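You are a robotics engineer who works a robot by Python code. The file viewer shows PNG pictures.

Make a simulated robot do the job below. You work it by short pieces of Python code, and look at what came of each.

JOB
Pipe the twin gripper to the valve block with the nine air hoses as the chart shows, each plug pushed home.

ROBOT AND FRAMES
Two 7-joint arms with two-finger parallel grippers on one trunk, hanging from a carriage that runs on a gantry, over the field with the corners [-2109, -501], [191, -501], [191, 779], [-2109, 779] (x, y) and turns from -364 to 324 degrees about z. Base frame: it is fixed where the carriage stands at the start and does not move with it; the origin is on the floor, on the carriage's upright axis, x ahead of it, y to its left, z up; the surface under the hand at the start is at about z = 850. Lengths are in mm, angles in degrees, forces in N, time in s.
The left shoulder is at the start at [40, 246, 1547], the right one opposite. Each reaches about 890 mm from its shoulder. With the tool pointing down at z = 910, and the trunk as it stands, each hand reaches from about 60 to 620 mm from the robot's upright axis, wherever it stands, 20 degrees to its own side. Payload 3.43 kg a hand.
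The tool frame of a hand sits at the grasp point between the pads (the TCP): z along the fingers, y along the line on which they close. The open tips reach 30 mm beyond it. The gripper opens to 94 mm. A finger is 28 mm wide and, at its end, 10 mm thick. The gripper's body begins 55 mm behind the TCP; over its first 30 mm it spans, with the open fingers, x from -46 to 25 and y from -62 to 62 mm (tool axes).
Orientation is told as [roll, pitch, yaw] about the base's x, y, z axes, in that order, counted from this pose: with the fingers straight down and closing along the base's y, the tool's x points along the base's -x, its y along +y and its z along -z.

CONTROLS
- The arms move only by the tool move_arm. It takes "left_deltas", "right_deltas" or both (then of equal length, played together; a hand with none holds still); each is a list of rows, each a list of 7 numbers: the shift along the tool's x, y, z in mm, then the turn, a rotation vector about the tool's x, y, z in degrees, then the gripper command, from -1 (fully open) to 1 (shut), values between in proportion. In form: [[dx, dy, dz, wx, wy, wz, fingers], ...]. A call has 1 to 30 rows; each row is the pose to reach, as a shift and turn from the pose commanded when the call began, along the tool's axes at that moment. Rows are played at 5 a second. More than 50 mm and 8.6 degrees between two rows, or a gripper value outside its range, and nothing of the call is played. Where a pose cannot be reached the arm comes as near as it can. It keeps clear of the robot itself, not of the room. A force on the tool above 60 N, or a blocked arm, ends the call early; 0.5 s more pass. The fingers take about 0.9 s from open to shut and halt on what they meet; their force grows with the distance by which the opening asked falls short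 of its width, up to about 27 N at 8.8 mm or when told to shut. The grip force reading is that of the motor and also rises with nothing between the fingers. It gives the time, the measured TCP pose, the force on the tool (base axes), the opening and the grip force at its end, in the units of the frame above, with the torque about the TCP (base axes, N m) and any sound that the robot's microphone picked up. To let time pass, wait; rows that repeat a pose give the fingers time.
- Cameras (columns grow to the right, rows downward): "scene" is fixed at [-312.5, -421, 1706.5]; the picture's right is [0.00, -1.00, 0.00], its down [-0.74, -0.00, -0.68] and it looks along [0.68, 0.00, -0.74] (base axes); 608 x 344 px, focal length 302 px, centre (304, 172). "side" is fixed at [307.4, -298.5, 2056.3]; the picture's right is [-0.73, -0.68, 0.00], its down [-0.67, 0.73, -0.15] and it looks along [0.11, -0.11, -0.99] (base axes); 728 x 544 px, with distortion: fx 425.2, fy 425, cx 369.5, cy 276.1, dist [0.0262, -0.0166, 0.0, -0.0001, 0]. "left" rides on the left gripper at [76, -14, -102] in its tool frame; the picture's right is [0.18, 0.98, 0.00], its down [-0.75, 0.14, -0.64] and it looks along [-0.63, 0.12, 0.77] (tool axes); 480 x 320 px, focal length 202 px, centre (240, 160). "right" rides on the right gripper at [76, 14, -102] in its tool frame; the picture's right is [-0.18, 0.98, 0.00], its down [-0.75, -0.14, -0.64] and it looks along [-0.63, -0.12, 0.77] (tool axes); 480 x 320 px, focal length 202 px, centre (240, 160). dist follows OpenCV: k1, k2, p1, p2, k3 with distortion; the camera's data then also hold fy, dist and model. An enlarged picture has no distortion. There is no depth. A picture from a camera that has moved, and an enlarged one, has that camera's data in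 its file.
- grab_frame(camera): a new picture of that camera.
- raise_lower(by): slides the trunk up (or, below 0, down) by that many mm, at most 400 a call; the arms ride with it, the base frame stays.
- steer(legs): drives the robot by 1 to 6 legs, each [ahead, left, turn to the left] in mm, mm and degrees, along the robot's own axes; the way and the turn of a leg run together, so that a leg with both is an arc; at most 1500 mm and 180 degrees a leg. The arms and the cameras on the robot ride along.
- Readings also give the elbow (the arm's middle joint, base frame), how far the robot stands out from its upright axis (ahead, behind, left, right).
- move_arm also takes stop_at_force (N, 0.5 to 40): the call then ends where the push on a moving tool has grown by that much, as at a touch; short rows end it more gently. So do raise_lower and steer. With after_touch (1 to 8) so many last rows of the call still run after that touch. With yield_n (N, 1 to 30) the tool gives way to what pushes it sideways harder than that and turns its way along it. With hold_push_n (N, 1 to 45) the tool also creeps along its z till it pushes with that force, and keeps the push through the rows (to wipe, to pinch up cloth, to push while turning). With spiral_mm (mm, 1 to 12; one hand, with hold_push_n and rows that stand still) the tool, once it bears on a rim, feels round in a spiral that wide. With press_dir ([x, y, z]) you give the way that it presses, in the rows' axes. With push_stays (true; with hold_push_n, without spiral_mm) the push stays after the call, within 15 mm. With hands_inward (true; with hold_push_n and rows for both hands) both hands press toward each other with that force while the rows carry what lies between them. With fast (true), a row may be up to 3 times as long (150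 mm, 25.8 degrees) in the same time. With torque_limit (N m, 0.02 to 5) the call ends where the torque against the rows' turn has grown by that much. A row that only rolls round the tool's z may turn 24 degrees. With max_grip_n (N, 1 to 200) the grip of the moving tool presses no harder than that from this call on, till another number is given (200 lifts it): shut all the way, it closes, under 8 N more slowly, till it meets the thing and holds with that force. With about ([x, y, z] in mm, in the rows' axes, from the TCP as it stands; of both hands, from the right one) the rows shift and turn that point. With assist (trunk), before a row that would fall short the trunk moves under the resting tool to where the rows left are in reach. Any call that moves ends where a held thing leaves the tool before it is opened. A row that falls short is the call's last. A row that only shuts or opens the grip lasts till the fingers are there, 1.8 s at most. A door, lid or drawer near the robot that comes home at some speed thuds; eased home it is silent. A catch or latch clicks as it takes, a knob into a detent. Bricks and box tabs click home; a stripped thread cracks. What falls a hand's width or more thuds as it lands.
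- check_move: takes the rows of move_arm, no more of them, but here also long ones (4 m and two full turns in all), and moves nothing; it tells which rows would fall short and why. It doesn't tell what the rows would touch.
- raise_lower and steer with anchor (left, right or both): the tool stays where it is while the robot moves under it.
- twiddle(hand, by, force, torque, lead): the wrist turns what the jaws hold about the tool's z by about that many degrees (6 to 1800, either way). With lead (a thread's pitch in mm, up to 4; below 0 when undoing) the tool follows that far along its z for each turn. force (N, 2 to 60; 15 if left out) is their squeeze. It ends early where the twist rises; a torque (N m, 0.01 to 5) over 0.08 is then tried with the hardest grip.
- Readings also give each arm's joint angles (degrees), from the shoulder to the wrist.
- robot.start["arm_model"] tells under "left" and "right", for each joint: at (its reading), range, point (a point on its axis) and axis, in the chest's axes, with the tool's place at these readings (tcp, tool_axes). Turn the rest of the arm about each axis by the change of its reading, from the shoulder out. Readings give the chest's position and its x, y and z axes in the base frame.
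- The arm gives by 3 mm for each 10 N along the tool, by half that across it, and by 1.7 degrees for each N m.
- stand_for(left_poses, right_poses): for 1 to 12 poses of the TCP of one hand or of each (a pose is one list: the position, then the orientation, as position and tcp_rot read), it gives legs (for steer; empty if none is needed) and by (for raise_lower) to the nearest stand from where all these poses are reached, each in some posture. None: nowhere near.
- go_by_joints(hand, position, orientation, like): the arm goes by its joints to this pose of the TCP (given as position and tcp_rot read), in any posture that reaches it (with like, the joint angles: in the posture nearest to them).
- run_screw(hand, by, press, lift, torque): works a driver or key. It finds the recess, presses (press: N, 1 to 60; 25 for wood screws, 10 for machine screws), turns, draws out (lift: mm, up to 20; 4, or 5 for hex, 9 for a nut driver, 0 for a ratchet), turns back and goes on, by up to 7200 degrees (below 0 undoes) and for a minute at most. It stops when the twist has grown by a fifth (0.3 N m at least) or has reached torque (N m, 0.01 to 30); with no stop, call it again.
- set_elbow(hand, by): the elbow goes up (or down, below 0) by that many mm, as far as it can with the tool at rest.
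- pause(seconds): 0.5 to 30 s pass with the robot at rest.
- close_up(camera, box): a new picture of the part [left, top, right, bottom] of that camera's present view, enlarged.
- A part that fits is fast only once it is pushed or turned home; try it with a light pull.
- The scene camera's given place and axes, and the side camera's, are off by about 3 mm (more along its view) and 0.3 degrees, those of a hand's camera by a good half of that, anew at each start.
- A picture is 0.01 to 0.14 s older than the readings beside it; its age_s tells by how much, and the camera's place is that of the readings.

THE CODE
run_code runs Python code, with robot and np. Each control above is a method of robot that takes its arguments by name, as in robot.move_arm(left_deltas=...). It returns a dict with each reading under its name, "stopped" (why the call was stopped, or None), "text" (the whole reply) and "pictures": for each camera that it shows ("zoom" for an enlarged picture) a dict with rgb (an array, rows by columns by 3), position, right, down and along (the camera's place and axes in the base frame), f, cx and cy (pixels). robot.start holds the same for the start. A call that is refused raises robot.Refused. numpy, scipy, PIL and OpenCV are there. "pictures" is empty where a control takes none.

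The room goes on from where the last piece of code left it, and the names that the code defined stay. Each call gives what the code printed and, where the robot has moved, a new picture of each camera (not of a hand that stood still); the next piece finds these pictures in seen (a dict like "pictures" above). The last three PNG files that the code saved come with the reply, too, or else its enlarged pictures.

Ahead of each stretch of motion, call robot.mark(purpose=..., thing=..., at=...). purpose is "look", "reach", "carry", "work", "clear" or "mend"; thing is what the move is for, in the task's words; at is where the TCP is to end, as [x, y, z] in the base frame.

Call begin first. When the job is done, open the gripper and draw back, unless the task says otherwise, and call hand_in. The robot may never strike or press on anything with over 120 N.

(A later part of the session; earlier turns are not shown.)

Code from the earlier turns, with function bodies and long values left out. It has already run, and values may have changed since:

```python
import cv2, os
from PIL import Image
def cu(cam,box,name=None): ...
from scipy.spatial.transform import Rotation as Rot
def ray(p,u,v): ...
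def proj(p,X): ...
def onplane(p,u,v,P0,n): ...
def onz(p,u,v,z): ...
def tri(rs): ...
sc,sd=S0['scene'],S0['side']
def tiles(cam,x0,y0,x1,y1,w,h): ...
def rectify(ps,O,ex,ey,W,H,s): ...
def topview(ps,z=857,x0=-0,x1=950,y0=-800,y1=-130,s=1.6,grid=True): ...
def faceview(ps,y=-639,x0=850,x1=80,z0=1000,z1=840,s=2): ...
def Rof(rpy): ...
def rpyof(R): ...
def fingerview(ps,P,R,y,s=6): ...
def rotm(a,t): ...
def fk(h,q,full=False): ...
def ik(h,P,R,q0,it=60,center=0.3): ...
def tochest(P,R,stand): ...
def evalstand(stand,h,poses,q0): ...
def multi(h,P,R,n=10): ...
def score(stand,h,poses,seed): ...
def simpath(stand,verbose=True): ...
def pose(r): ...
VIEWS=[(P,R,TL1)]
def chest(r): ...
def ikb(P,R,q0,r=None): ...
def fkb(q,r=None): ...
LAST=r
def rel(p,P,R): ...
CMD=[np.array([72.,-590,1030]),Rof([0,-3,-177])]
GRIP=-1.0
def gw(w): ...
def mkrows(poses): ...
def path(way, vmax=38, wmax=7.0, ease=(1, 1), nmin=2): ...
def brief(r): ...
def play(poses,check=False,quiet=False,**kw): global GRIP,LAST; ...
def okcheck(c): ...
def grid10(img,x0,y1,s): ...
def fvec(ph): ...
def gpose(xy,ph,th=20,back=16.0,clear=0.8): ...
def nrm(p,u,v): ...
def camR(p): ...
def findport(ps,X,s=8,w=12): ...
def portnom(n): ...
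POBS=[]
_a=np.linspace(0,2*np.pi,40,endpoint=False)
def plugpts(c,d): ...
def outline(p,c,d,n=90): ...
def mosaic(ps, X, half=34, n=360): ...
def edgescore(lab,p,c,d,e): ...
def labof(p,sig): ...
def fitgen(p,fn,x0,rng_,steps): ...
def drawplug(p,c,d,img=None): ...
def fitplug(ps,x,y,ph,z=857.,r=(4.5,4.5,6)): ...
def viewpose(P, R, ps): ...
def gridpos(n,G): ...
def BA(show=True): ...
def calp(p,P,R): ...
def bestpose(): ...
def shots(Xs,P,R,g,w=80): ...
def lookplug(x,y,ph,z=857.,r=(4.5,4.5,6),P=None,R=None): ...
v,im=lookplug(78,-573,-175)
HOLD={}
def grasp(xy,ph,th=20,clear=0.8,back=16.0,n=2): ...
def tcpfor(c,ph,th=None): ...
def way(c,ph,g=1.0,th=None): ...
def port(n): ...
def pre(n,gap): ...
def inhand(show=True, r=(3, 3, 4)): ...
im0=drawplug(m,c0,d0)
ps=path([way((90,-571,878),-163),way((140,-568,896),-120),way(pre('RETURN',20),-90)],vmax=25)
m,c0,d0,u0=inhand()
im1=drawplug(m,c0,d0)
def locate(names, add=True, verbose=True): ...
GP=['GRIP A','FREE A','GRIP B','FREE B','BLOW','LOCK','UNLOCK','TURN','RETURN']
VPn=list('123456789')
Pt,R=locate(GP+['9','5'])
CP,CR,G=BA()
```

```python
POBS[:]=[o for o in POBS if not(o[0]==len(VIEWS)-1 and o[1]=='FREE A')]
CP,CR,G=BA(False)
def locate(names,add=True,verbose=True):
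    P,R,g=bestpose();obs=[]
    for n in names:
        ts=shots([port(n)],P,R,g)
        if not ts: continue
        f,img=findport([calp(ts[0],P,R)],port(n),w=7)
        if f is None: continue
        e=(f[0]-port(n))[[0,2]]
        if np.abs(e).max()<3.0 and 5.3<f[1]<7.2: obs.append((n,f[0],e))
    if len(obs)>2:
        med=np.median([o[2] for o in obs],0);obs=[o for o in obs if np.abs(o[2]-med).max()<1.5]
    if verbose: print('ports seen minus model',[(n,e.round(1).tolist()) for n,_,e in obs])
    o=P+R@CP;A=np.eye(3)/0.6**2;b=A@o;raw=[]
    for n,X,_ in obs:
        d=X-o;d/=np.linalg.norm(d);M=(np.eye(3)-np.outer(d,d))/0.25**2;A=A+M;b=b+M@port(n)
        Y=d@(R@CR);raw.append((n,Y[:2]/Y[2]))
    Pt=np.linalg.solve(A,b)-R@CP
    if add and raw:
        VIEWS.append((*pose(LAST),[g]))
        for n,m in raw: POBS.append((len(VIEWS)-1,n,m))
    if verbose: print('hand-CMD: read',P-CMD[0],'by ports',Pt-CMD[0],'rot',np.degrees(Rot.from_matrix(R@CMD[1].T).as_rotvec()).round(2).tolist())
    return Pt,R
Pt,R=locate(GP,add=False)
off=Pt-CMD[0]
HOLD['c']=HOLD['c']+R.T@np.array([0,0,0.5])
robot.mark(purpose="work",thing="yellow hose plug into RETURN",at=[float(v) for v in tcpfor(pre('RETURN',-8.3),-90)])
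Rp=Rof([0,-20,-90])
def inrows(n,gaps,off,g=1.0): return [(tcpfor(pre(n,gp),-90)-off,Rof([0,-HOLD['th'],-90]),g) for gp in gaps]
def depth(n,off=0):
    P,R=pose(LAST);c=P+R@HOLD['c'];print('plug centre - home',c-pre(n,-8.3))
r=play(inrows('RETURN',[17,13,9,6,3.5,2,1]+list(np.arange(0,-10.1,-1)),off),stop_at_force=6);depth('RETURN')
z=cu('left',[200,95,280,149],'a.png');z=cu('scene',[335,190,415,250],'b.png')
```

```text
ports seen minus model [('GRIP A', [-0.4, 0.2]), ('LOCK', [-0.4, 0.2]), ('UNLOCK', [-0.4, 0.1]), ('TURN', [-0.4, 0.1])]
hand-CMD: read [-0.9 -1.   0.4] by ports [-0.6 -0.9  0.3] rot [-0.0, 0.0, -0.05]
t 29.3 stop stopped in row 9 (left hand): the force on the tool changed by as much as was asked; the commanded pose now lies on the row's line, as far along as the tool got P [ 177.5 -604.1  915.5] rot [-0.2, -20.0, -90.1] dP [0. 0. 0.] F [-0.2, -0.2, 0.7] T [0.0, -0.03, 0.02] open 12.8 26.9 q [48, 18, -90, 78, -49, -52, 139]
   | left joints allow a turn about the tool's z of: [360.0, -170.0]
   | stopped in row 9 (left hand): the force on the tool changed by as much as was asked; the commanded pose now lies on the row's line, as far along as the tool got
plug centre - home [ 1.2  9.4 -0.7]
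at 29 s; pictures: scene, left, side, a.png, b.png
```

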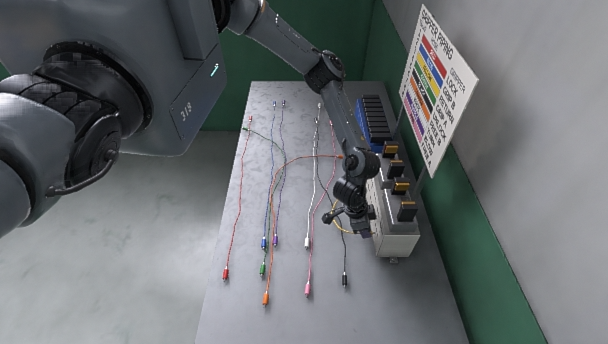

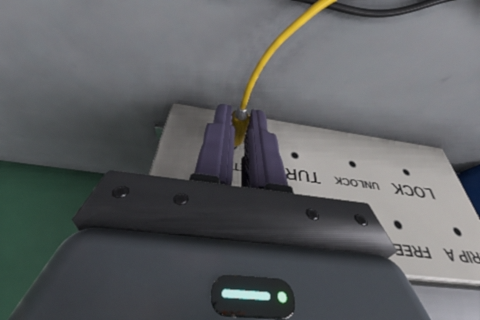

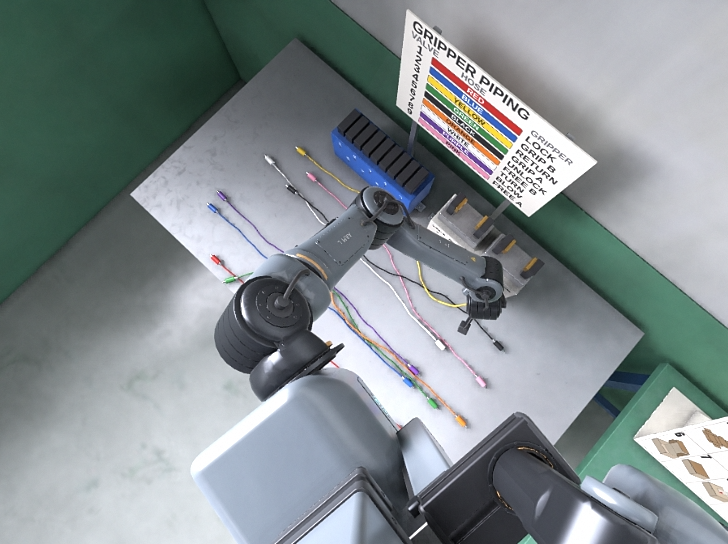

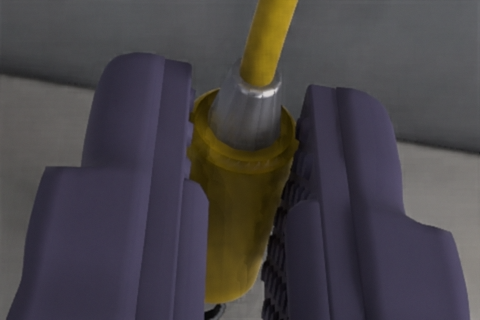

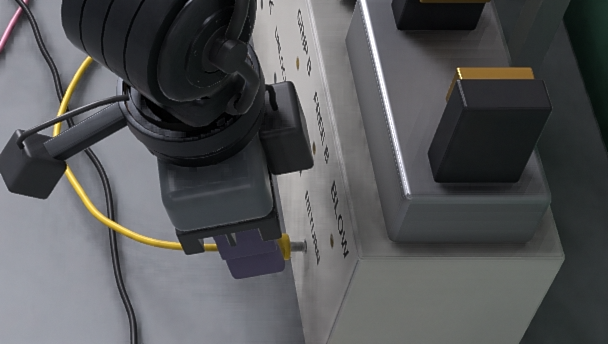

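```python
Pt,R=locate(GP)
print('plug-home',Pt+R@HOLD['c']-pre('RETURN',-8.3))
g=robot.grab_frame(camera='left')['pictures']['left']
t=calp(shots([port('RETURN')+[0,6,0]],Pt,R,g)[0],Pt,R)
m=mosaic([t],port('RETURN')+[0,4,0],half=12,n=600)
im=m['rgb'].copy()
im=np.clip(im.astype(float)*1.8,0,255).astype(np.uint8)
im2=drawplug(m,Pt+R@HOLD['c'],R@HOLD['d'],im.copy())
for q in proj(m,port('RETURN')+3.1*np.stack([np.cos(_a),0*_a,np.sin(_a)],1))-0.5: cv2.circle(im2,tuple(np.round(q).astype(int)),1,(0,255,0),-1)
Image.fromarray(np.hstack([im,im2])).save('a.png')
t=cu('scene',[322,205,424,262])
m=mosaic([t],port('RETURN')+[0,10,0],half=30,n=600)
Image.fromarray(m['rgb']).save('b.png')
```

```text
ports seen minus model [('GRIP A', [-1.6, -0.5]), ('FREE A', [-1.2, -0.5]), ('LOCK', [-1.5, -0.1]), ('UNLOCK', [-1.0, -0.1]), ('TURN', [-0.7, -0.1])]
hand-CMD: read [-1.3  0.3 -0. ] by ports [-0.9  1.   0.6] rot [-0.01, -0.09, 0.0]
plug-home [ 0.3 10.4 -0.1]
at 29 s; pictures: a.png, b.png
```

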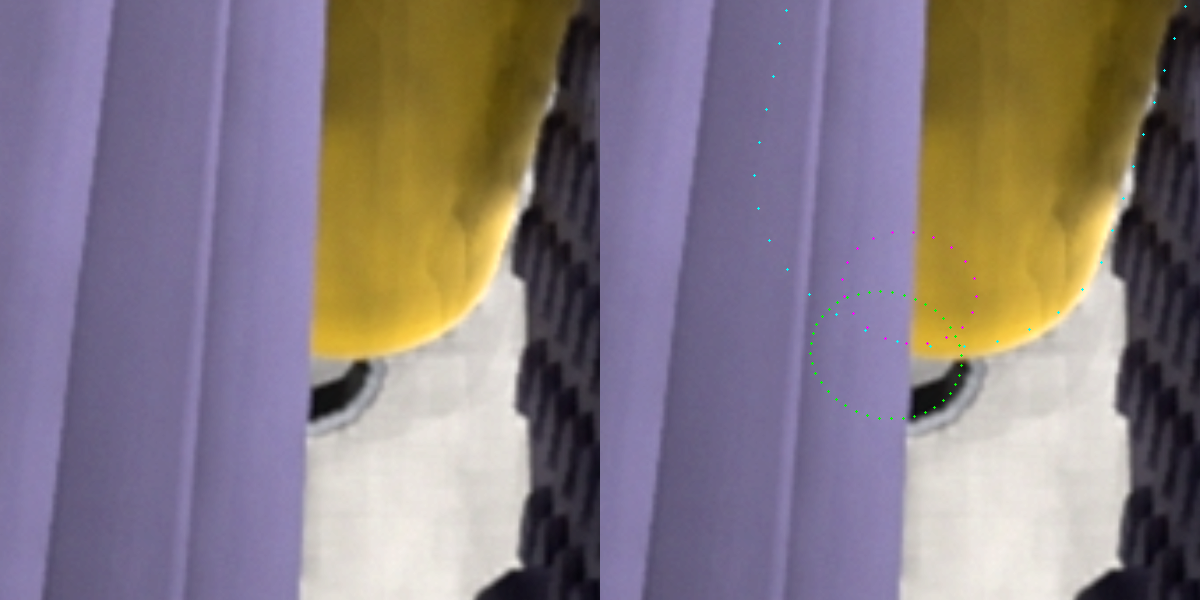

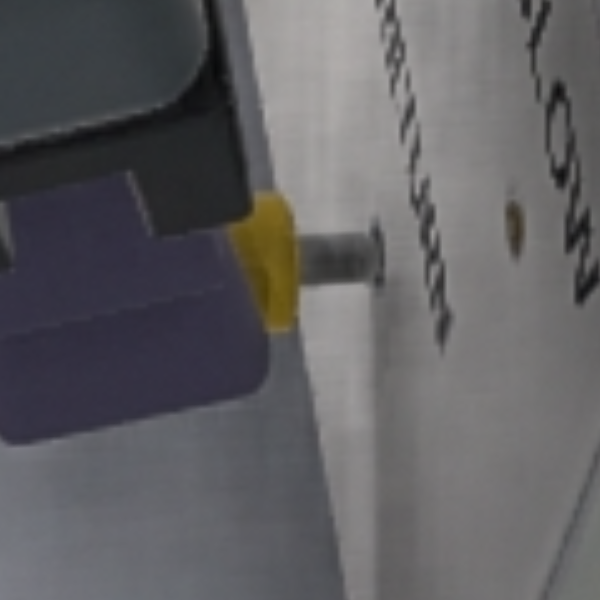

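```python
line=inrows('RETURN',[0],off)[0][0]
CMD[0]=np.array([line[0],-603.9,line[2]]);CMD[1]=Rp
base=CMD[0]+[-0.2,0,1.1]
ps=[(base+[0,0.5,0],Rp,1)]*2+[(base+[0,-d,0],Rp,1) for d in np.arange(0.3,11,0.8)]
r=play(ps,stop_at_force=10);depth('RETURN')
def sceneport(n,name=None):
    X=port(n)+[0,10,0];u,v=proj(sc,X)
    t=cu('scene',[float(u-51),float(v-29),float(u+51),float(v+29)])
    m=mosaic([t],X,half=30,n=480)
    if name: Image.fromarray(m['rgb']).save(name)
    return m['rgb']
def handport(n):
    P,R,g=bestpose();t=calp(shots([port(n)+[0,12,0]],P,R,g)[0],P,R)
    m=mosaic([t],port(n)+[0,14,0],half=20,n=480)
    return np.clip(m['rgb'].astype(float)*1.5,0,255).astype(np.uint8)
Image.fromarray(np.hstack([sceneport('RETURN'),handport('RETURN')])).save('a.png')
```

```text
t 33.4 stop stopped in row 16 (left hand): the force on the tool changed by as much as was asked; the commanded pose now lies on the row's line, as far along as the tool got P [ 178.4 -606.9  916.5] rot [-0.2, -19.6, -90.2] dP [0. 0. 0.] F [1.2, 2.9, -1.4] T [0.15, -0.05, -0.01] open 12.7 27.0 q [48, 18, -89, 77, -50, -51, 138]
   | left joints allow a turn about the tool's z of: [360.0, -170.0]
   | stopped in row 16 (left hand): the force on the tool changed by as much as was asked; the commanded pose now lies on the row's line, as far along as the tool got
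plug centre - home [2.1 6.8 0.2]
at 33 s; pictures: scene, left, side, a.png
```

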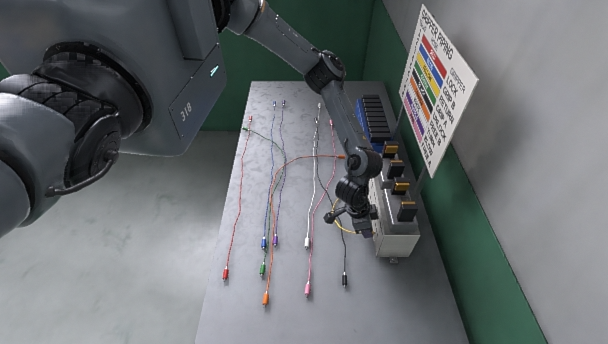

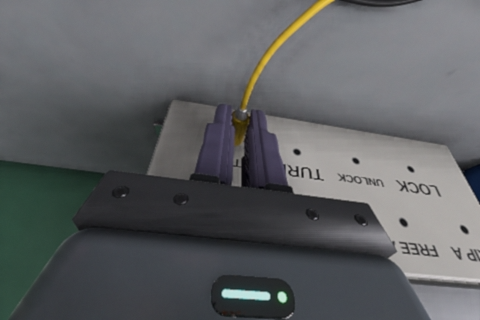

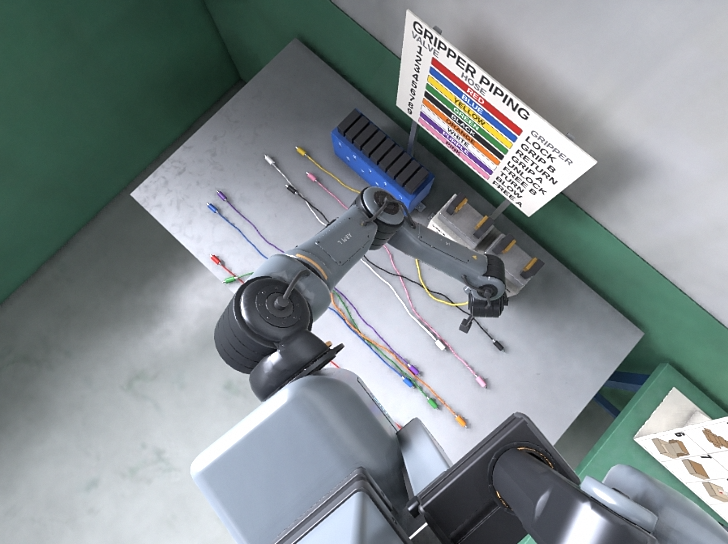

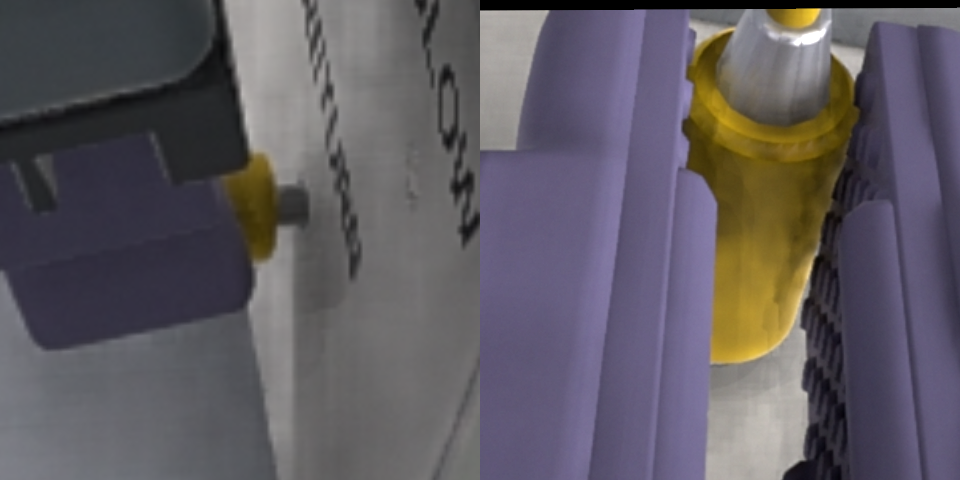

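```python
pd=[float(v) for v in HOLD['d']]
r=play([(CMD[0].copy(),CMD[1].copy(),1)]*8,hold_push_n=15,press_dir=pd);depth('RETURN')
print(r['text'])
Image.fromarray(np.hstack([sceneport('RETURN'),handport('RETURN')])).save('a.png')
```

```text
t 35.2 stop None P [ 177.5 -612.7  917.3] rot [0.1, -19.1, -90.3] dP [0. 0. 0.] F [1.9, 15.1, 3.6] T [0.3, -0.02, 0.08] open 12.7 26.5 q [48, 18, -88, 76, -50, -50, 138]
   | left joints allow a turn about the tool's z of: [350.0, -170.0]
   | heard: snap
plug centre - home [1.3 1.2 0.9]
clock: 35.2
left_position: [177.5, -612.7, 917.3]
left_tcp_rot: [0.1, -19.1, -90.3]
left_contact_force: [1.9, 15.1, 3.6]
left_mean force: [0.87, 10.12, 1.85]
left_wrist_torque: [0.3, -0.02, 0.08]
left_opening: 12.7
left_gripper_force: 26.5
left_joint angles: [48.2, 17.6, -88.4, 75.5, -50.4, -50.2, 137.5]
left_elbow: [460.2, -475.3, 1271.1]
right_position: [-353.3, -443.2, 1225.7]
right_tcp_rot: [0.1, 0.0, -98.8]
right_contact_force: [-0.3, 0.3, 0.0]
right_mean force: [0.22, 0.09, 0.2]
right_wrist_torque: [-0.03, 0.04, 0.0]
right_opening: 93.9
right_gripper_force: 0.0
right_joint angles: [-25.3, 108.4, 11.8, 111.5, -70.4, 10.1, 119.2]
right_elbow: [-389.3, -174.8, 1578.9]
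left joints allow a turn about the tool's z of: [350.0, -170.0]
trunk travel left (down, up): [-645.0, 136.0]
robot x, y, heading: [188.8, -145.2, -98.7]
stands out: [491.0, 94.0, 389.0, 644.0]
chest position: [187.3, -143.1, 1492.3]
chest axes: [[-0.1522, -0.9883, -0.002], [0.9883, -0.1522, 0.0], [-0.0003, -0.002, 1.0]]
heard: snap
at 35 s; pictures: scene, left, side, a.png
```

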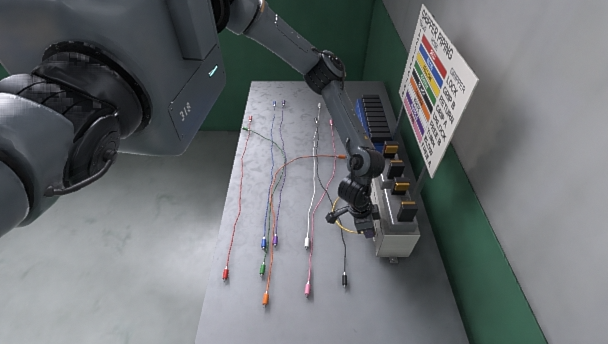

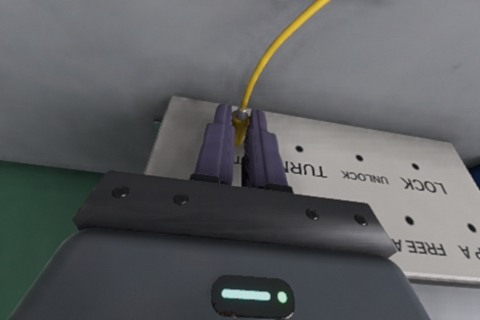

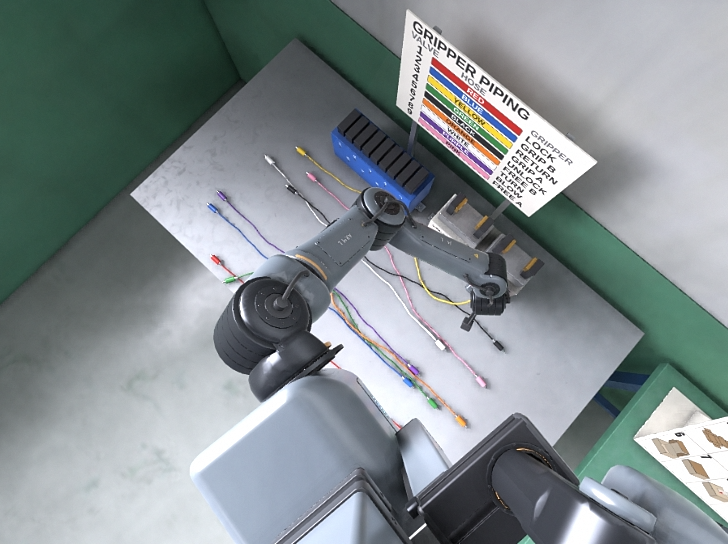

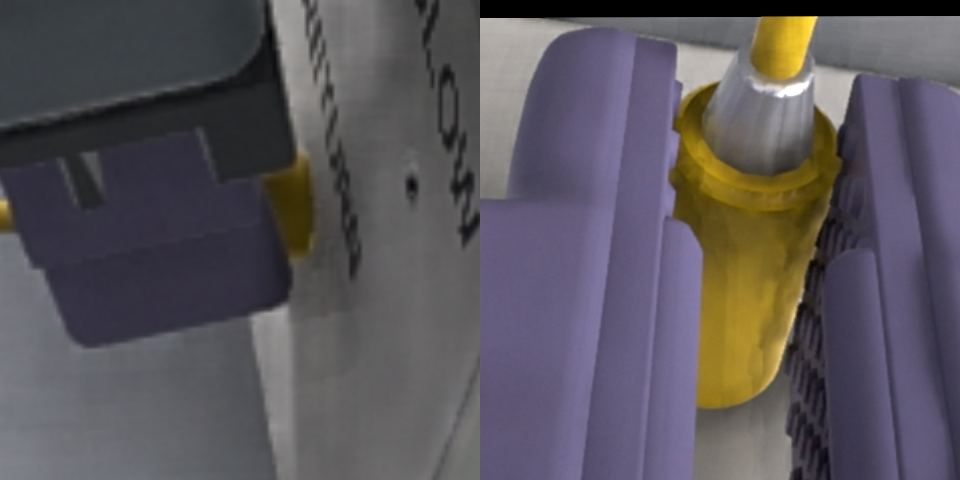

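```python
r=robot.pause(seconds=0.5);LAST=r;brief(r);print(r.get('left_mean force'));depth('RETURN')
```

```text
t 35.7 stop None P [ 177.5 -612.7  917.3] rot [0.1, -19.1, -90.3] dP [0. 0. 0.] F [2.5, 15.3, 3.4] T [0.29, -0.03, 0.09] open 12.7 27.3 q [48, 18, -88, 75, -50, -50, 138]
[2.44, 14.45, 3.22]
plug centre - home [1.3 1.2 0.9]
at 36 s; pictures: scene, side
```

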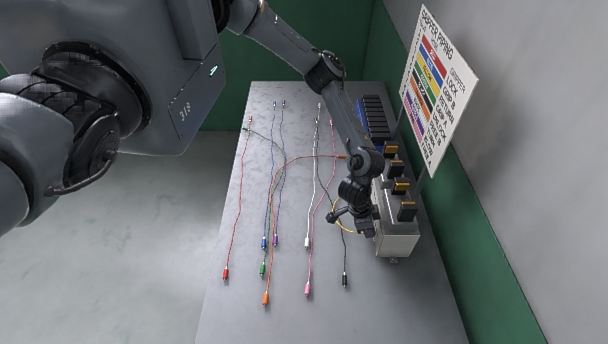

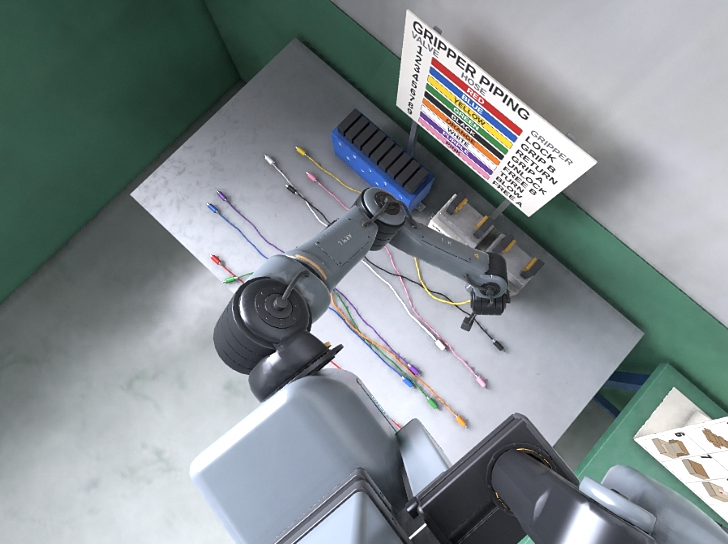

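```python
CMD[1]=Rp.copy();CMD[0]=np.array([base[0],-620.,base[2]])
b=CMD[0].copy()
r=play([(b+[0,d,0],Rp,1) for d in (2,4,6,6,6)]);print(r.get('left_mean force'));depth('RETURN')
```

```text
t 36.8 stop None P [ 177.4 -612.5  917.1] rot [0.0, -19.4, -90.1] dP [0.8 1.5 0.1] F [-0.2, 5.4, -2.2] T [0.24, 0.0, 0.03] open 12.7 26.7 q [48, 18, -88, 76, -50, -51, 138]
   | left joints allow a turn about the tool's z of: [360.0, -170.0]
[0.04, 5.17, -1.48]
plug centre - home [1.2 1.3 0.8]
at 37 s; pictures: scene, side
```

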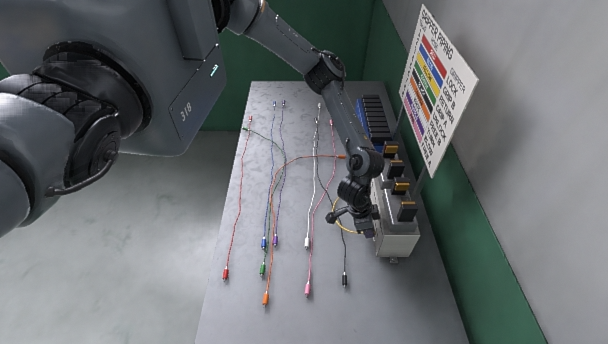

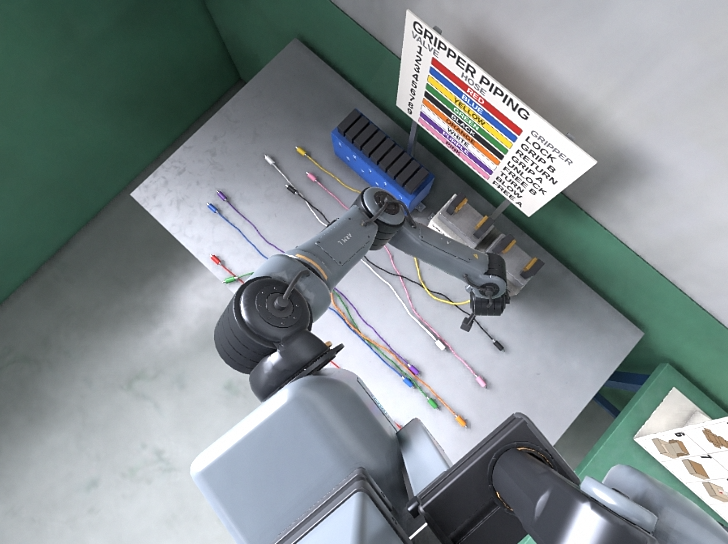

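```python
b=CMD[0].copy()
r=play([(b+[0,d,0],Rp,1) for d in (2,4,5.3,5.3,5.3)]);print(r.get('left_mean force'));depth('RETURN')
Image.fromarray(np.hstack([sceneport('RETURN'),handport('RETURN')])).save('a.png')
Pt,R=locate(GP,add=False);print(Pt+R@HOLD['c']-pre('RETURN',-8.3))
```

```text
t 37.9 stop None P [ 177.4 -612.3  916.9] rot [-0.1, -19.9, -90.1] dP [ 0.8 -3.6 -0.1] F [-1.0, -3.5, -4.6] T [0.09, 0.01, -0.01] open 12.7 26.9 q [48, 18, -89, 76, -49, -51, 138]
   | left joints allow a turn about the tool's z of: [360.0, -170.0]
[-0.98, -3.18, -5.27]
plug centre - home [1.1 1.2 0.7]
ports seen minus model [('GRIP A', [-0.8, 1.1]), ('FREE A', [-0.5, 1.0]), ('LOCK', [-0.7, 1.3]), ('UNLOCK', [-0.4, 1.2]), ('TURN', [-0.2, 1.2])]
hand-CMD: read [-0.2 -4.3  0.6] by ports [-0.2 -3.8 -0.3] rot [0.05, 0.08, -0.1]
[0.2 1.  0.5]
at 38 s; pictures: scene, side, a.png
```

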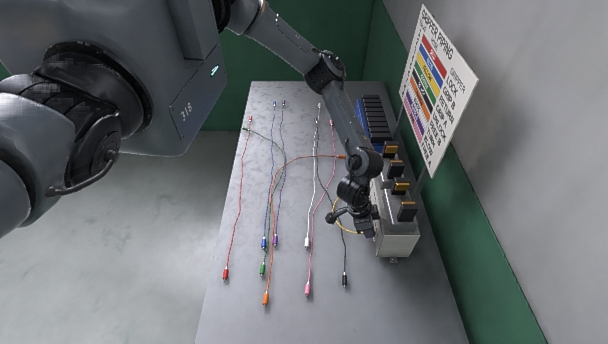

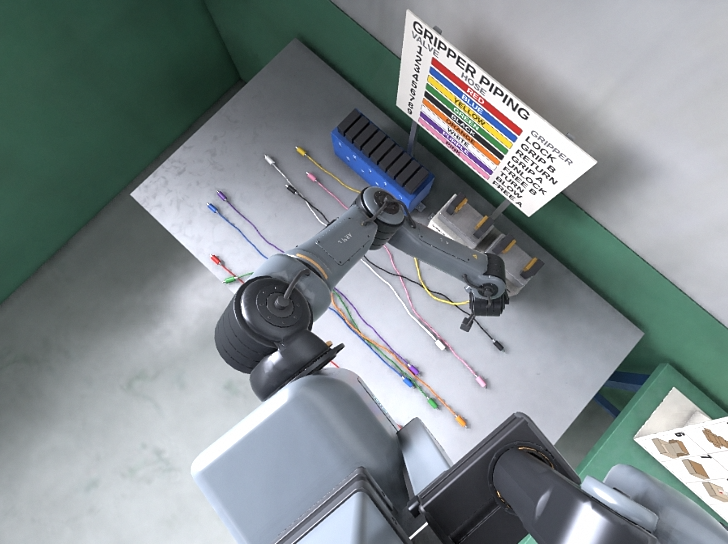

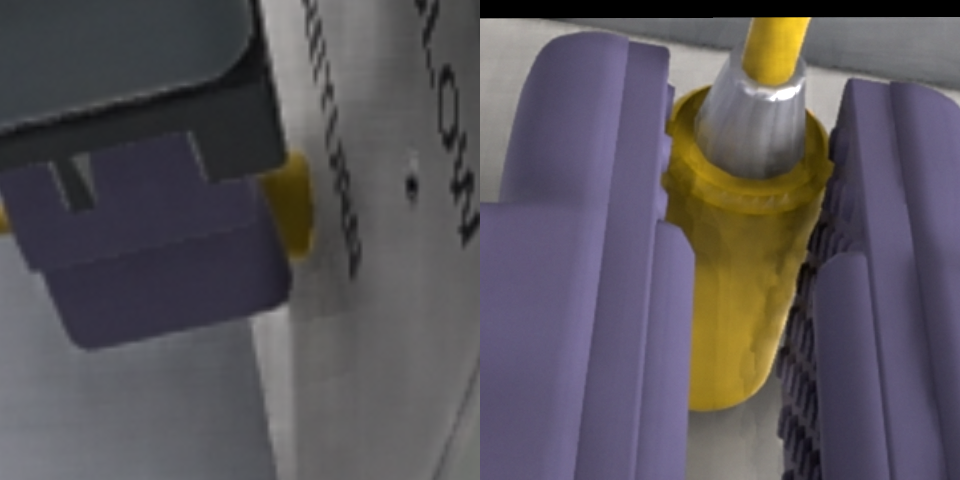

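```python
CMD[0]=np.array([176.7,-610.3,917.3])
OPEN=gw(24)
def release(w=22):
    return [(CMD[0].copy(),CMD[1].copy(),gw(w))]*2
def hover(xy,ph,h=28,th=20): 
    P,R=gpose(xy,ph,th);return (P+[0,0,h],(0,-th,ph),OPEN)
def leave(up=45,back=16,w=22):
    return (CMD[0]+[0,back,up],rpyof(CMD[1]),gw(w))
def V3(P): return [float(round(v,1)) for v in P]
robot.mark(purpose="clear",thing="yellow hose plug in RETURN",at=V3(leave()[0]))
r=play(release(),quiet=True)
robot.mark(purpose="reach",thing="black hose, gripper-side plug",at=V3(gpose((40.5,-537),175.2)[0]))
ps=path([leave(),((120,-555,975),(0,-20,-140),OPEN),hover((40.5,-537),175.2-360)])
r=play(ps,check=True)
v,im=lookplug(40.5,-537,175.2-360,P=CMD[0],R=CMD[1])
Image.fromarray(np.hstack([im,cv2.resize(sceneport('RETURN'),(360,360))])).save('a.png')
```

```text
t 43.1 stop None P [  54.1 -539.   911.3] rot [0.1, -19.8, 175.1] dP [ 0.5 -0.9 -0.5] F [0.5, -0.2, 0.0] T [-0.04, 0.0, 0.0] open 23.8 0.0 q [59, 6, -109, 69, -40, -12, 61]
   | left joints allow a turn about the tool's z of: [260.0, -200.0]
plug [  40.6 -535.3 -185. ] 4.9 pose-CMD [ 0.7 -1.2  0.3]
at 43 s; pictures: scene, left, side, a.png
```

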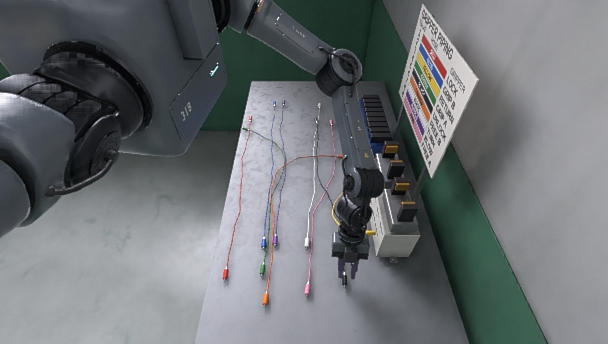

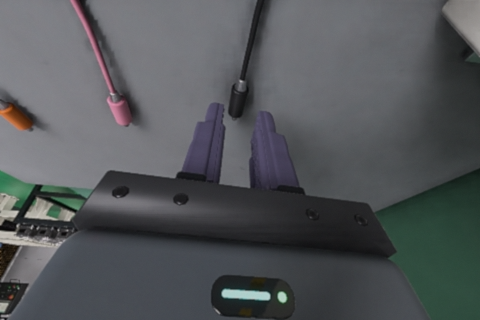

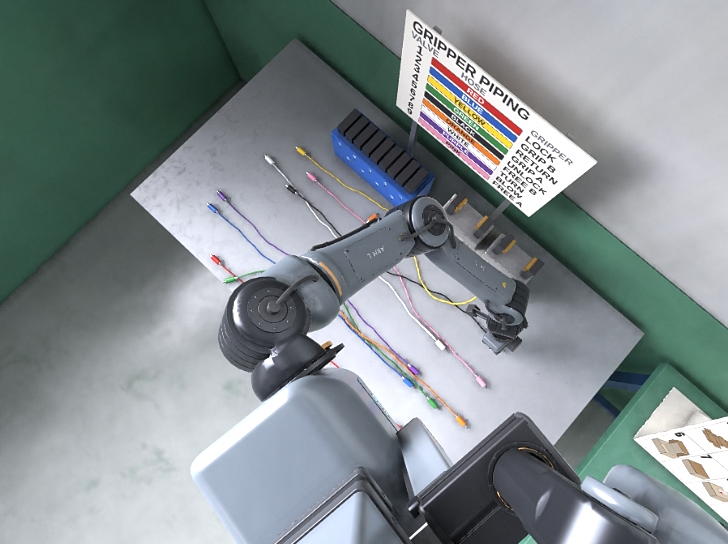

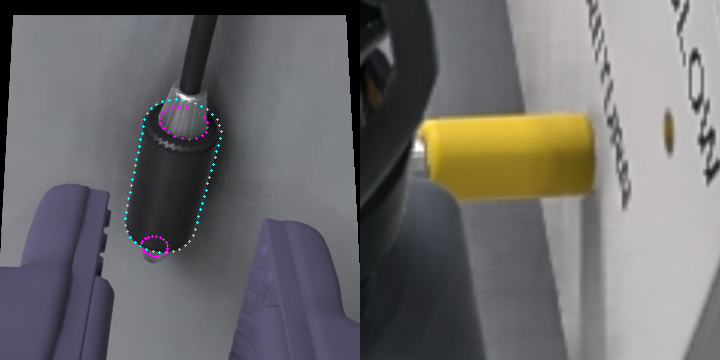

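```python
def resync(d): CMD[0]=CMD[0]+np.array(d,float)
resync([0.2,-1.4,0])
def grasp(xy,ph,th=20,clear=0.8,back=16.0,zc=857.):
    P,R=gpose(xy,ph,th,back,clear)
    ps=path([(P+[0,0,9],(0,-th,ph),GRIP),(P,(0,-th,ph),GRIP)],vmax=12,ease=(0,1))
    r=play(ps+[(P,R,GRIP)]+[(P,R,1.0)]*3)
    Pb,Rb,g=bestpose();print('grasp pose-CMD',Pb-P)
    HOLD.update(c=R.T@(np.array([xy[0],xy[1],zc])-P),d=R.T@fvec(ph),th=th,dP=Pb-P)
    return r
def handimg():
    m,c0,d0,u0=inhand();m['rgb']=np.clip(m['rgb']*1.3,0,255).astype(np.uint8);return drawplug(m,c0,d0)
r=grasp((40.5,-536.7),175.1-360);im0=handimg()
assert 11.5<r['left_opening']<13.6
robot.mark(purpose="carry",thing="black hose plug to UNLOCK",at=V3(tcpfor(pre('UNLOCK',0),-90)))
ps=path([way((50,-540,890),-180),way((160,-545,945),-135),way((275,-575,920),-95),way(pre('UNLOCK',12),-90)],vmax=32)
r=play(ps,check=True)
im1=handimg();Pt,R=locate(GP)
Image.fromarray(np.hstack([im0,im1,cv2.resize(sceneport('UNLOCK'),(420,420))])).save('a.png')
```

```text
t 45.2 stop None P [  52.3 -536.1  883.6] rot [0.1, -19.8, 175.2] dP [-1.3  1.7 -0.2] F [-0.6, 0.3, -0.1] T [0.0, -0.03, -0.02] open 12.7 26.8 q [56, 4, -110, 63, -37, -11, 58]
   | left joints allow a turn about the tool's z of: [260.0, -200.0]
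grasp pose-CMD [-1.6  1.   0.6]
t 49.0 stop None P [ 289.8 -593.3  917.8] rot [0.1, -20.2, -89.9] dP [ 1.6 -0.1  1.1] F [0.3, -0.6, -0.1] T [0.0, 0.0, 0.04] open 12.6 26.9 q [46, 36, -91, 92, -42, -51, 133]
   | left joints allow a turn about the tool's z of: [340.0, -190.0]
ports seen minus model [('BLOW', [1.5, 0.2]), ('LOCK', [0.5, 0.3]), ('TURN', [1.0, 0.4])]
hand-CMD: read [0.6 0.5 1.1] by ports [-0.2  1.1  1.1] rot [-0.29, -0.12, 0.17]
at 49 s; pictures: scene, left, side, a.png
```

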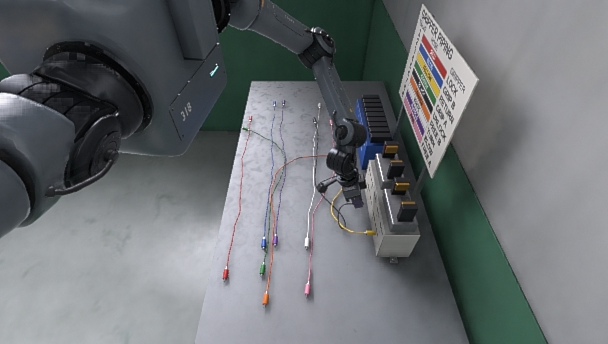

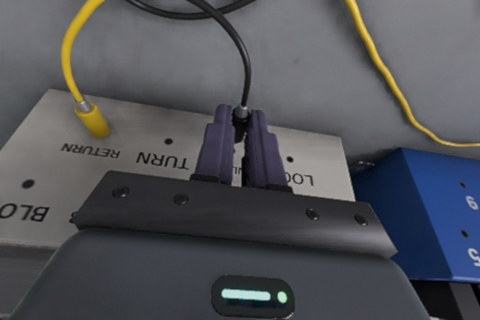

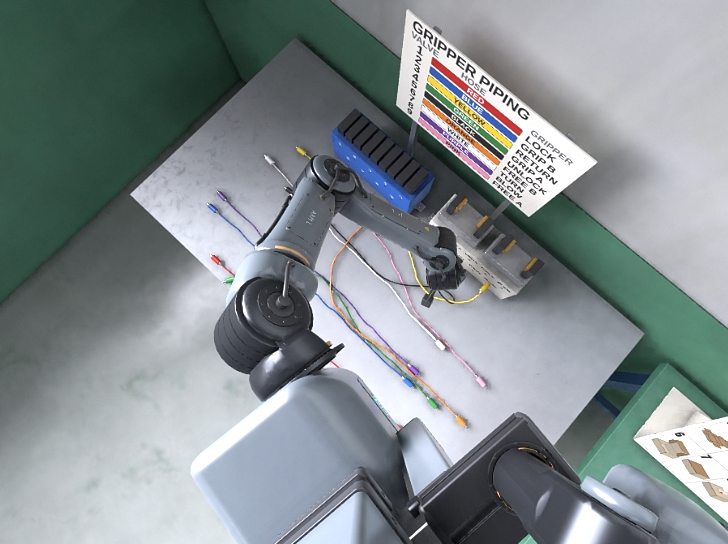

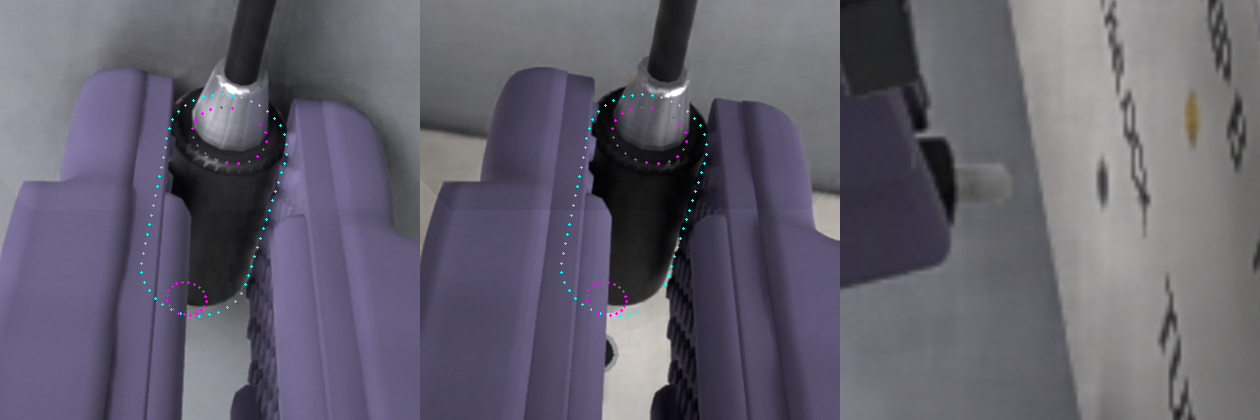

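```python
BIAS=np.array([0.2,0,0.5]);KY=1.55
def fixhold(along=0.0):
    # plug's place in the hand: height from the measured grasp pose, along from the picture
    R=Rof([0,-HOLD['th'],0]);HOLD['c']=HOLD['c']+R.T@np.array([along,0,-HOLD['dP'][2]]);HOLD['dP']=np.zeros(3)
def feed(n,Pt,gap0=12):
    off=Pt-CMD[0]-BIAS
    gaps=[g for g in (gap0-1.5,gap0-4,5,3,1.5) if g<gap0]+list(np.arange(0.4,-6.1,-1.05))
    ps=inrows(n,gaps,off);HOLD['line']=ps[-1][0].copy();HOLD['off']=off
    r=play(ps,stop_at_force=9,quiet=True)
    P,R,g=bestpose();e=P+R@HOLD['c']-pre(n,-8.3)
    print('feed: stop',r['stopped'] and r['stopped'][:20],'left to go',e,'F',r['left_contact_force'],[l for l in r['text'].split('\n') if 'heard' in l])
    if r['stopped']:
        CMD[1]=ps[-1][1].copy();CMD[0]=np.array([ps[-1][0][0],P[1]-r['left_contact_force'][1]/KY-off[1],ps[-1][0][2]])
    return e,r
def press(n,F=15,rows=8,**kw):
    Rk=CMD[1].copy();Pk=CMD[0].copy()
    r=play([(Pk,Rk,1)]*rows,hold_push_n=F,press_dir=[float(v) for v in HOLD['d']],quiet=True,**kw)
    P,R,g=bestpose();e=P+R@HOLD['c']-pre(n,-8.3);Fy=r['left_contact_force'][1]
    CMD[1]=Rk;CMD[0]=np.array([Pk[0],P[1]-Fy/KY,Pk[2]])
    std=('clock','left_','right_','trunk','robot x','stands out','chest','left joints')
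    print('press: left to go',e,'F',r['left_contact_force'],'open',r['left_opening'],[l for l in r['text'].split('\n') if l and not l.startswith(std)])
    return 'snap' in r['text'],e,r
def pull(n,F=3.0):
    Fy=LAST['left_contact_force'][1];d=(Fy+F)/KY;b=CMD[0].copy();P0=pose(LAST)[0]
    r=play([(b+[0,d*k,0],CMD[1].copy(),1) for k in (0.3,0.65,0.9,1,1,1)],quiet=True)
    f=np.array(r.get('left_mean force'));P=pose(r)[0]
    print('pull: F',f,'moved',P-P0)
    ok=f[1]<-1.5 and (P-P0)[1]<1.5
    if ok: CMD[0]=np.array([CMD[0][0],bestpose()[0][1]-f[1]/KY,CMD[0][2]])
    return ok
fixhold(-1.8)
robot.mark(purpose="work",thing="black hose plug into UNLOCK",at=V3(tcpfor(pre('UNLOCK',-8.3),-90)))
e,r=feed('UNLOCK',Pt)
if e[1]<7.0:
    s,e,r=press('UNLOCK')
    if s: print(pull('UNLOCK'))
Image.fromarray(np.hstack([sceneport('UNLOCK'),handport('UNLOCK')])).save('a.png')
```

```text
feed: stop None left to go [ 0.2  6.1 -0.7] F [1.9, 5.9, 1.6] []
press: left to go [-0.6  0.2  0.5] F [2.2, 13.4, 6.9] open 12.6 ['heard: snap']
pull: F [-0.8 -4.  -4.3] moved [ 0.   0.4 -0.3]
True
at 55 s; pictures: scene, left, side, a.png
```

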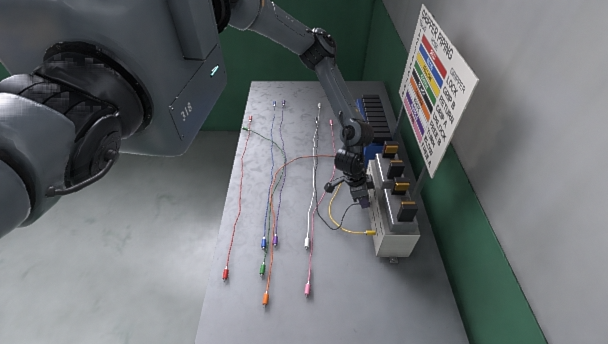

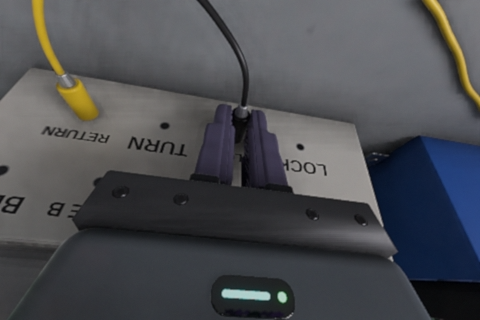

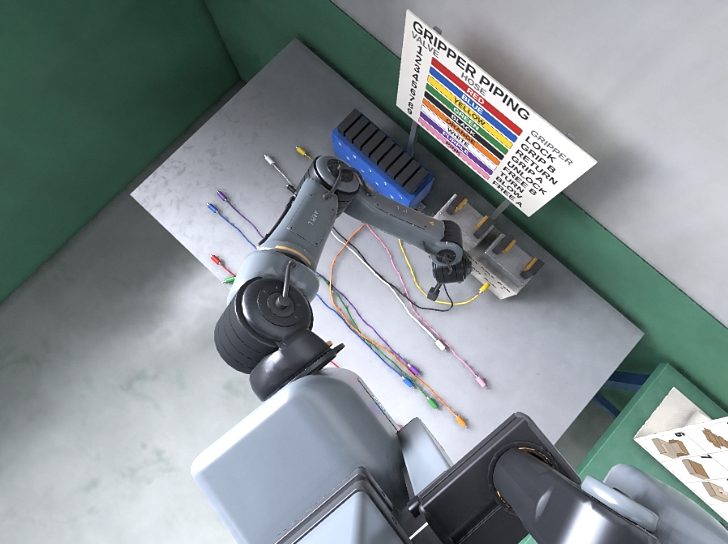

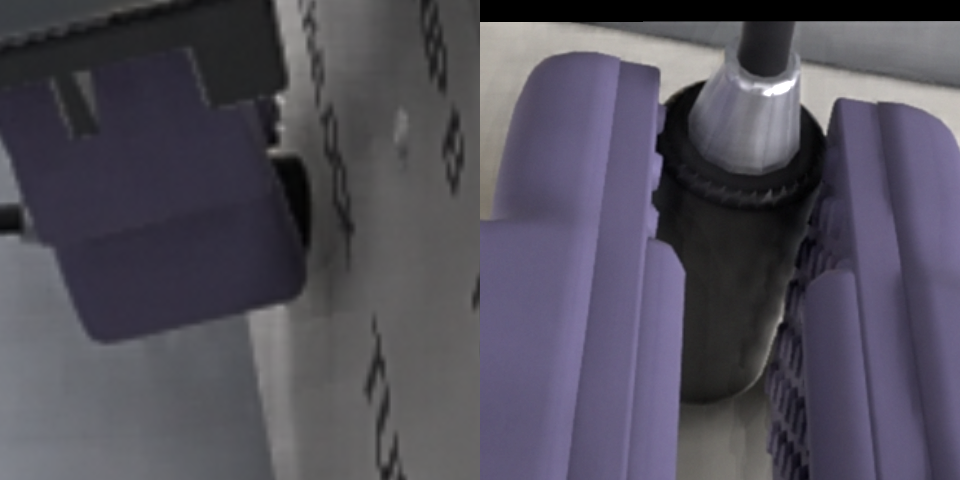

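```python
def letgo(thing):
    robot.mark(purpose="clear",thing=thing,at=V3(leave()[0]))
    return play(release(),quiet=True)
def reach(thing,xy,ph,mids,h=28,th=20,lv=None):
    robot.mark(purpose="reach",thing=thing,at=V3(gpose(xy,ph,th)[0]))
    ps=path([lv or leave()]+[(m[:3],(0,-th,m[3]),OPEN) for m in mids]+[hover(xy,ph,h,th)])
    print(len(ps),'rows');return play(ps,check=True)
def look(x,y,ph,**kw):
    Pb,Rb,g=bestpose();d=Pb-CMD[0]
    if np.abs(d).max()>0: resync(np.where(np.abs(d)>1.2,d*0.5,0))
    return lookplug(x,y,ph,**kw)
letgo("black hose plug in UNLOCK")
r=reach("red hose, gripper-side plug",(57,-190),-180,[(200,-420,985,-130)])
v,im=look(57,-190,-180)
Image.fromarray(im).save('a.png')
```

```text
17 rows
t 60.1 stop None P [  71.4 -190.8  912. ] rot [0.3, -19.8, 179.8] dP [ 1.3 -0.8  0.2] F [-0.4, 0.1, 0.5] T [0.02, 0.0, 0.0] open 23.7 0.0 q [42, -2, -127, 99, -31, -56, 86]
   | left joints allow a turn about the tool's z of: [290.0, -240.0]
plug [  59.1 -190.2 -178.7] 6.75 pose-CMD [ 0.9 -0.5  0.3]
at 60 s; pictures: scene, left, side, a.png
```

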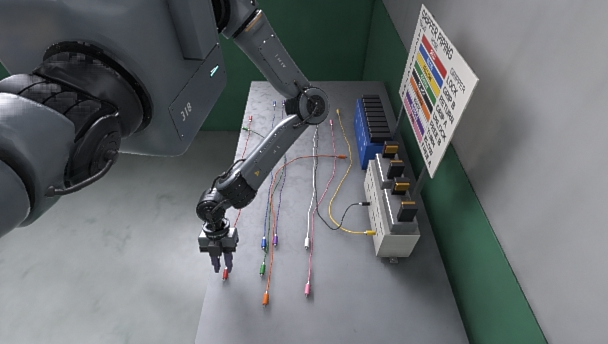

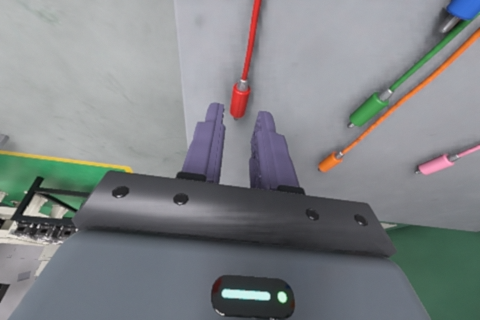

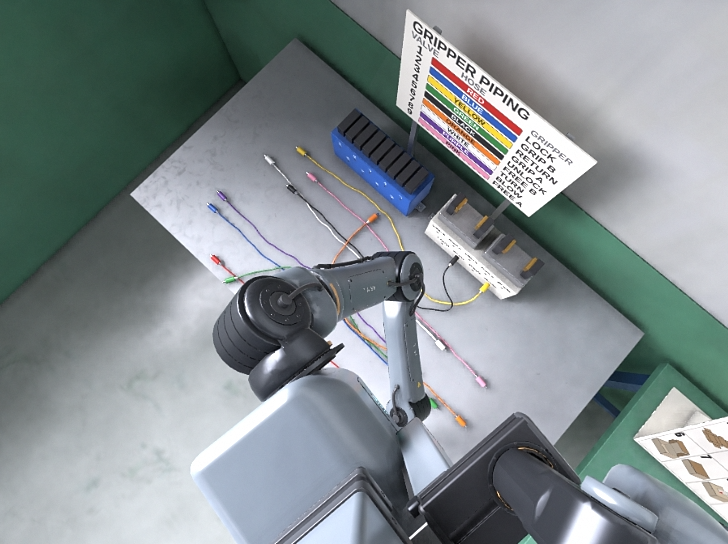

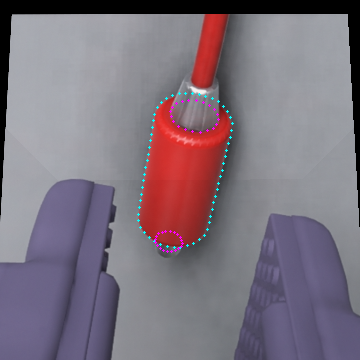

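```python
def alongshift():
    # shift of the held plug along its axis, from the picture
    m,c0,d0,u0=inhand();lab=labof(m,1.2)
    a=np.arange(-5,5.01,0.25);s=[]
    ring=plugpts(c0,d0)[1]
    for k in a: s.append(edgescore(lab,m,c0+k*d0,d0,2.0))
    k=a[int(np.argmax(s))];m['rgb']=np.clip(m['rgb']*1.3,0,255).astype(np.uint8)
    return k,drawplug(m,c0+k*d0,d0)
def carry(thing,n,mids,vmax=36,gap=12):
    robot.mark(purpose="carry",thing=thing,at=V3(tcpfor(pre(n,0),-90)))
    ps=path([way(m[:3],m[3]) for m in mids]+[way(pre(n,gap),-90)],vmax=vmax);print(len(ps),'rows')
    r=play(ps,check=True)
    if r is None: return None
    fixhold(0);k,im=alongshift();print('along',k)
    Pt,R=locate(VPn if n.isdigit() else GP)
    Image.fromarray(np.hstack([im,cv2.resize(sceneport(n),(420,420))])).save('a.png')
    return Pt,k
r=grasp((58.5,-190.2),-178.7,back=17)
assert 11.5<r['left_opening']<13.6
Pt,k=carry("red hose plug to LOCK",'LOCK',[(66,-195,895,-176),(190,-300,990,-150),(315,-480,970,-108),(342,-578,910,-91)])
```

```text
t 62.2 stop None P [  71.4 -189.9  884.4] rot [0.2, -19.9, -178.8] dP [-1.2 -0.   0.6] F [-0.9, 0.4, -0.9] T [0.0, 0.01, 0.02] open 12.8 27.4 q [41, -3, -130, 94, -24, -54, 83]
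   | left joints allow a turn about the tool's z of: [280.0, -240.0]
grasp pose-CMD [-2.1  0.   1. ]
19 rows
t 66.4 stop None P [ 343.2 -593.1  917.8] rot [0.2, -20.1, -90.1] dP [-1.  -0.9  1.1] F [-0.2, 1.2, 0.2] T [0.01, 0.01, 0.0] open 12.8 26.8 q [48, 44, -95, 96, -37, -47, 130]
   | left joints allow a turn about the tool's z of: [330.0, -190.0]
along -2.25
ports seen minus model [('FREE B', [0.5, -0.3]), ('TURN', [0.4, -0.1])]
hand-CMD: read [-1.3 -1.2  1.2] by ports [-1.5 -1.   1.5] rot [-0.12, -0.17, -0.02]
at 66 s; pictures: scene, left, side, a.png
```

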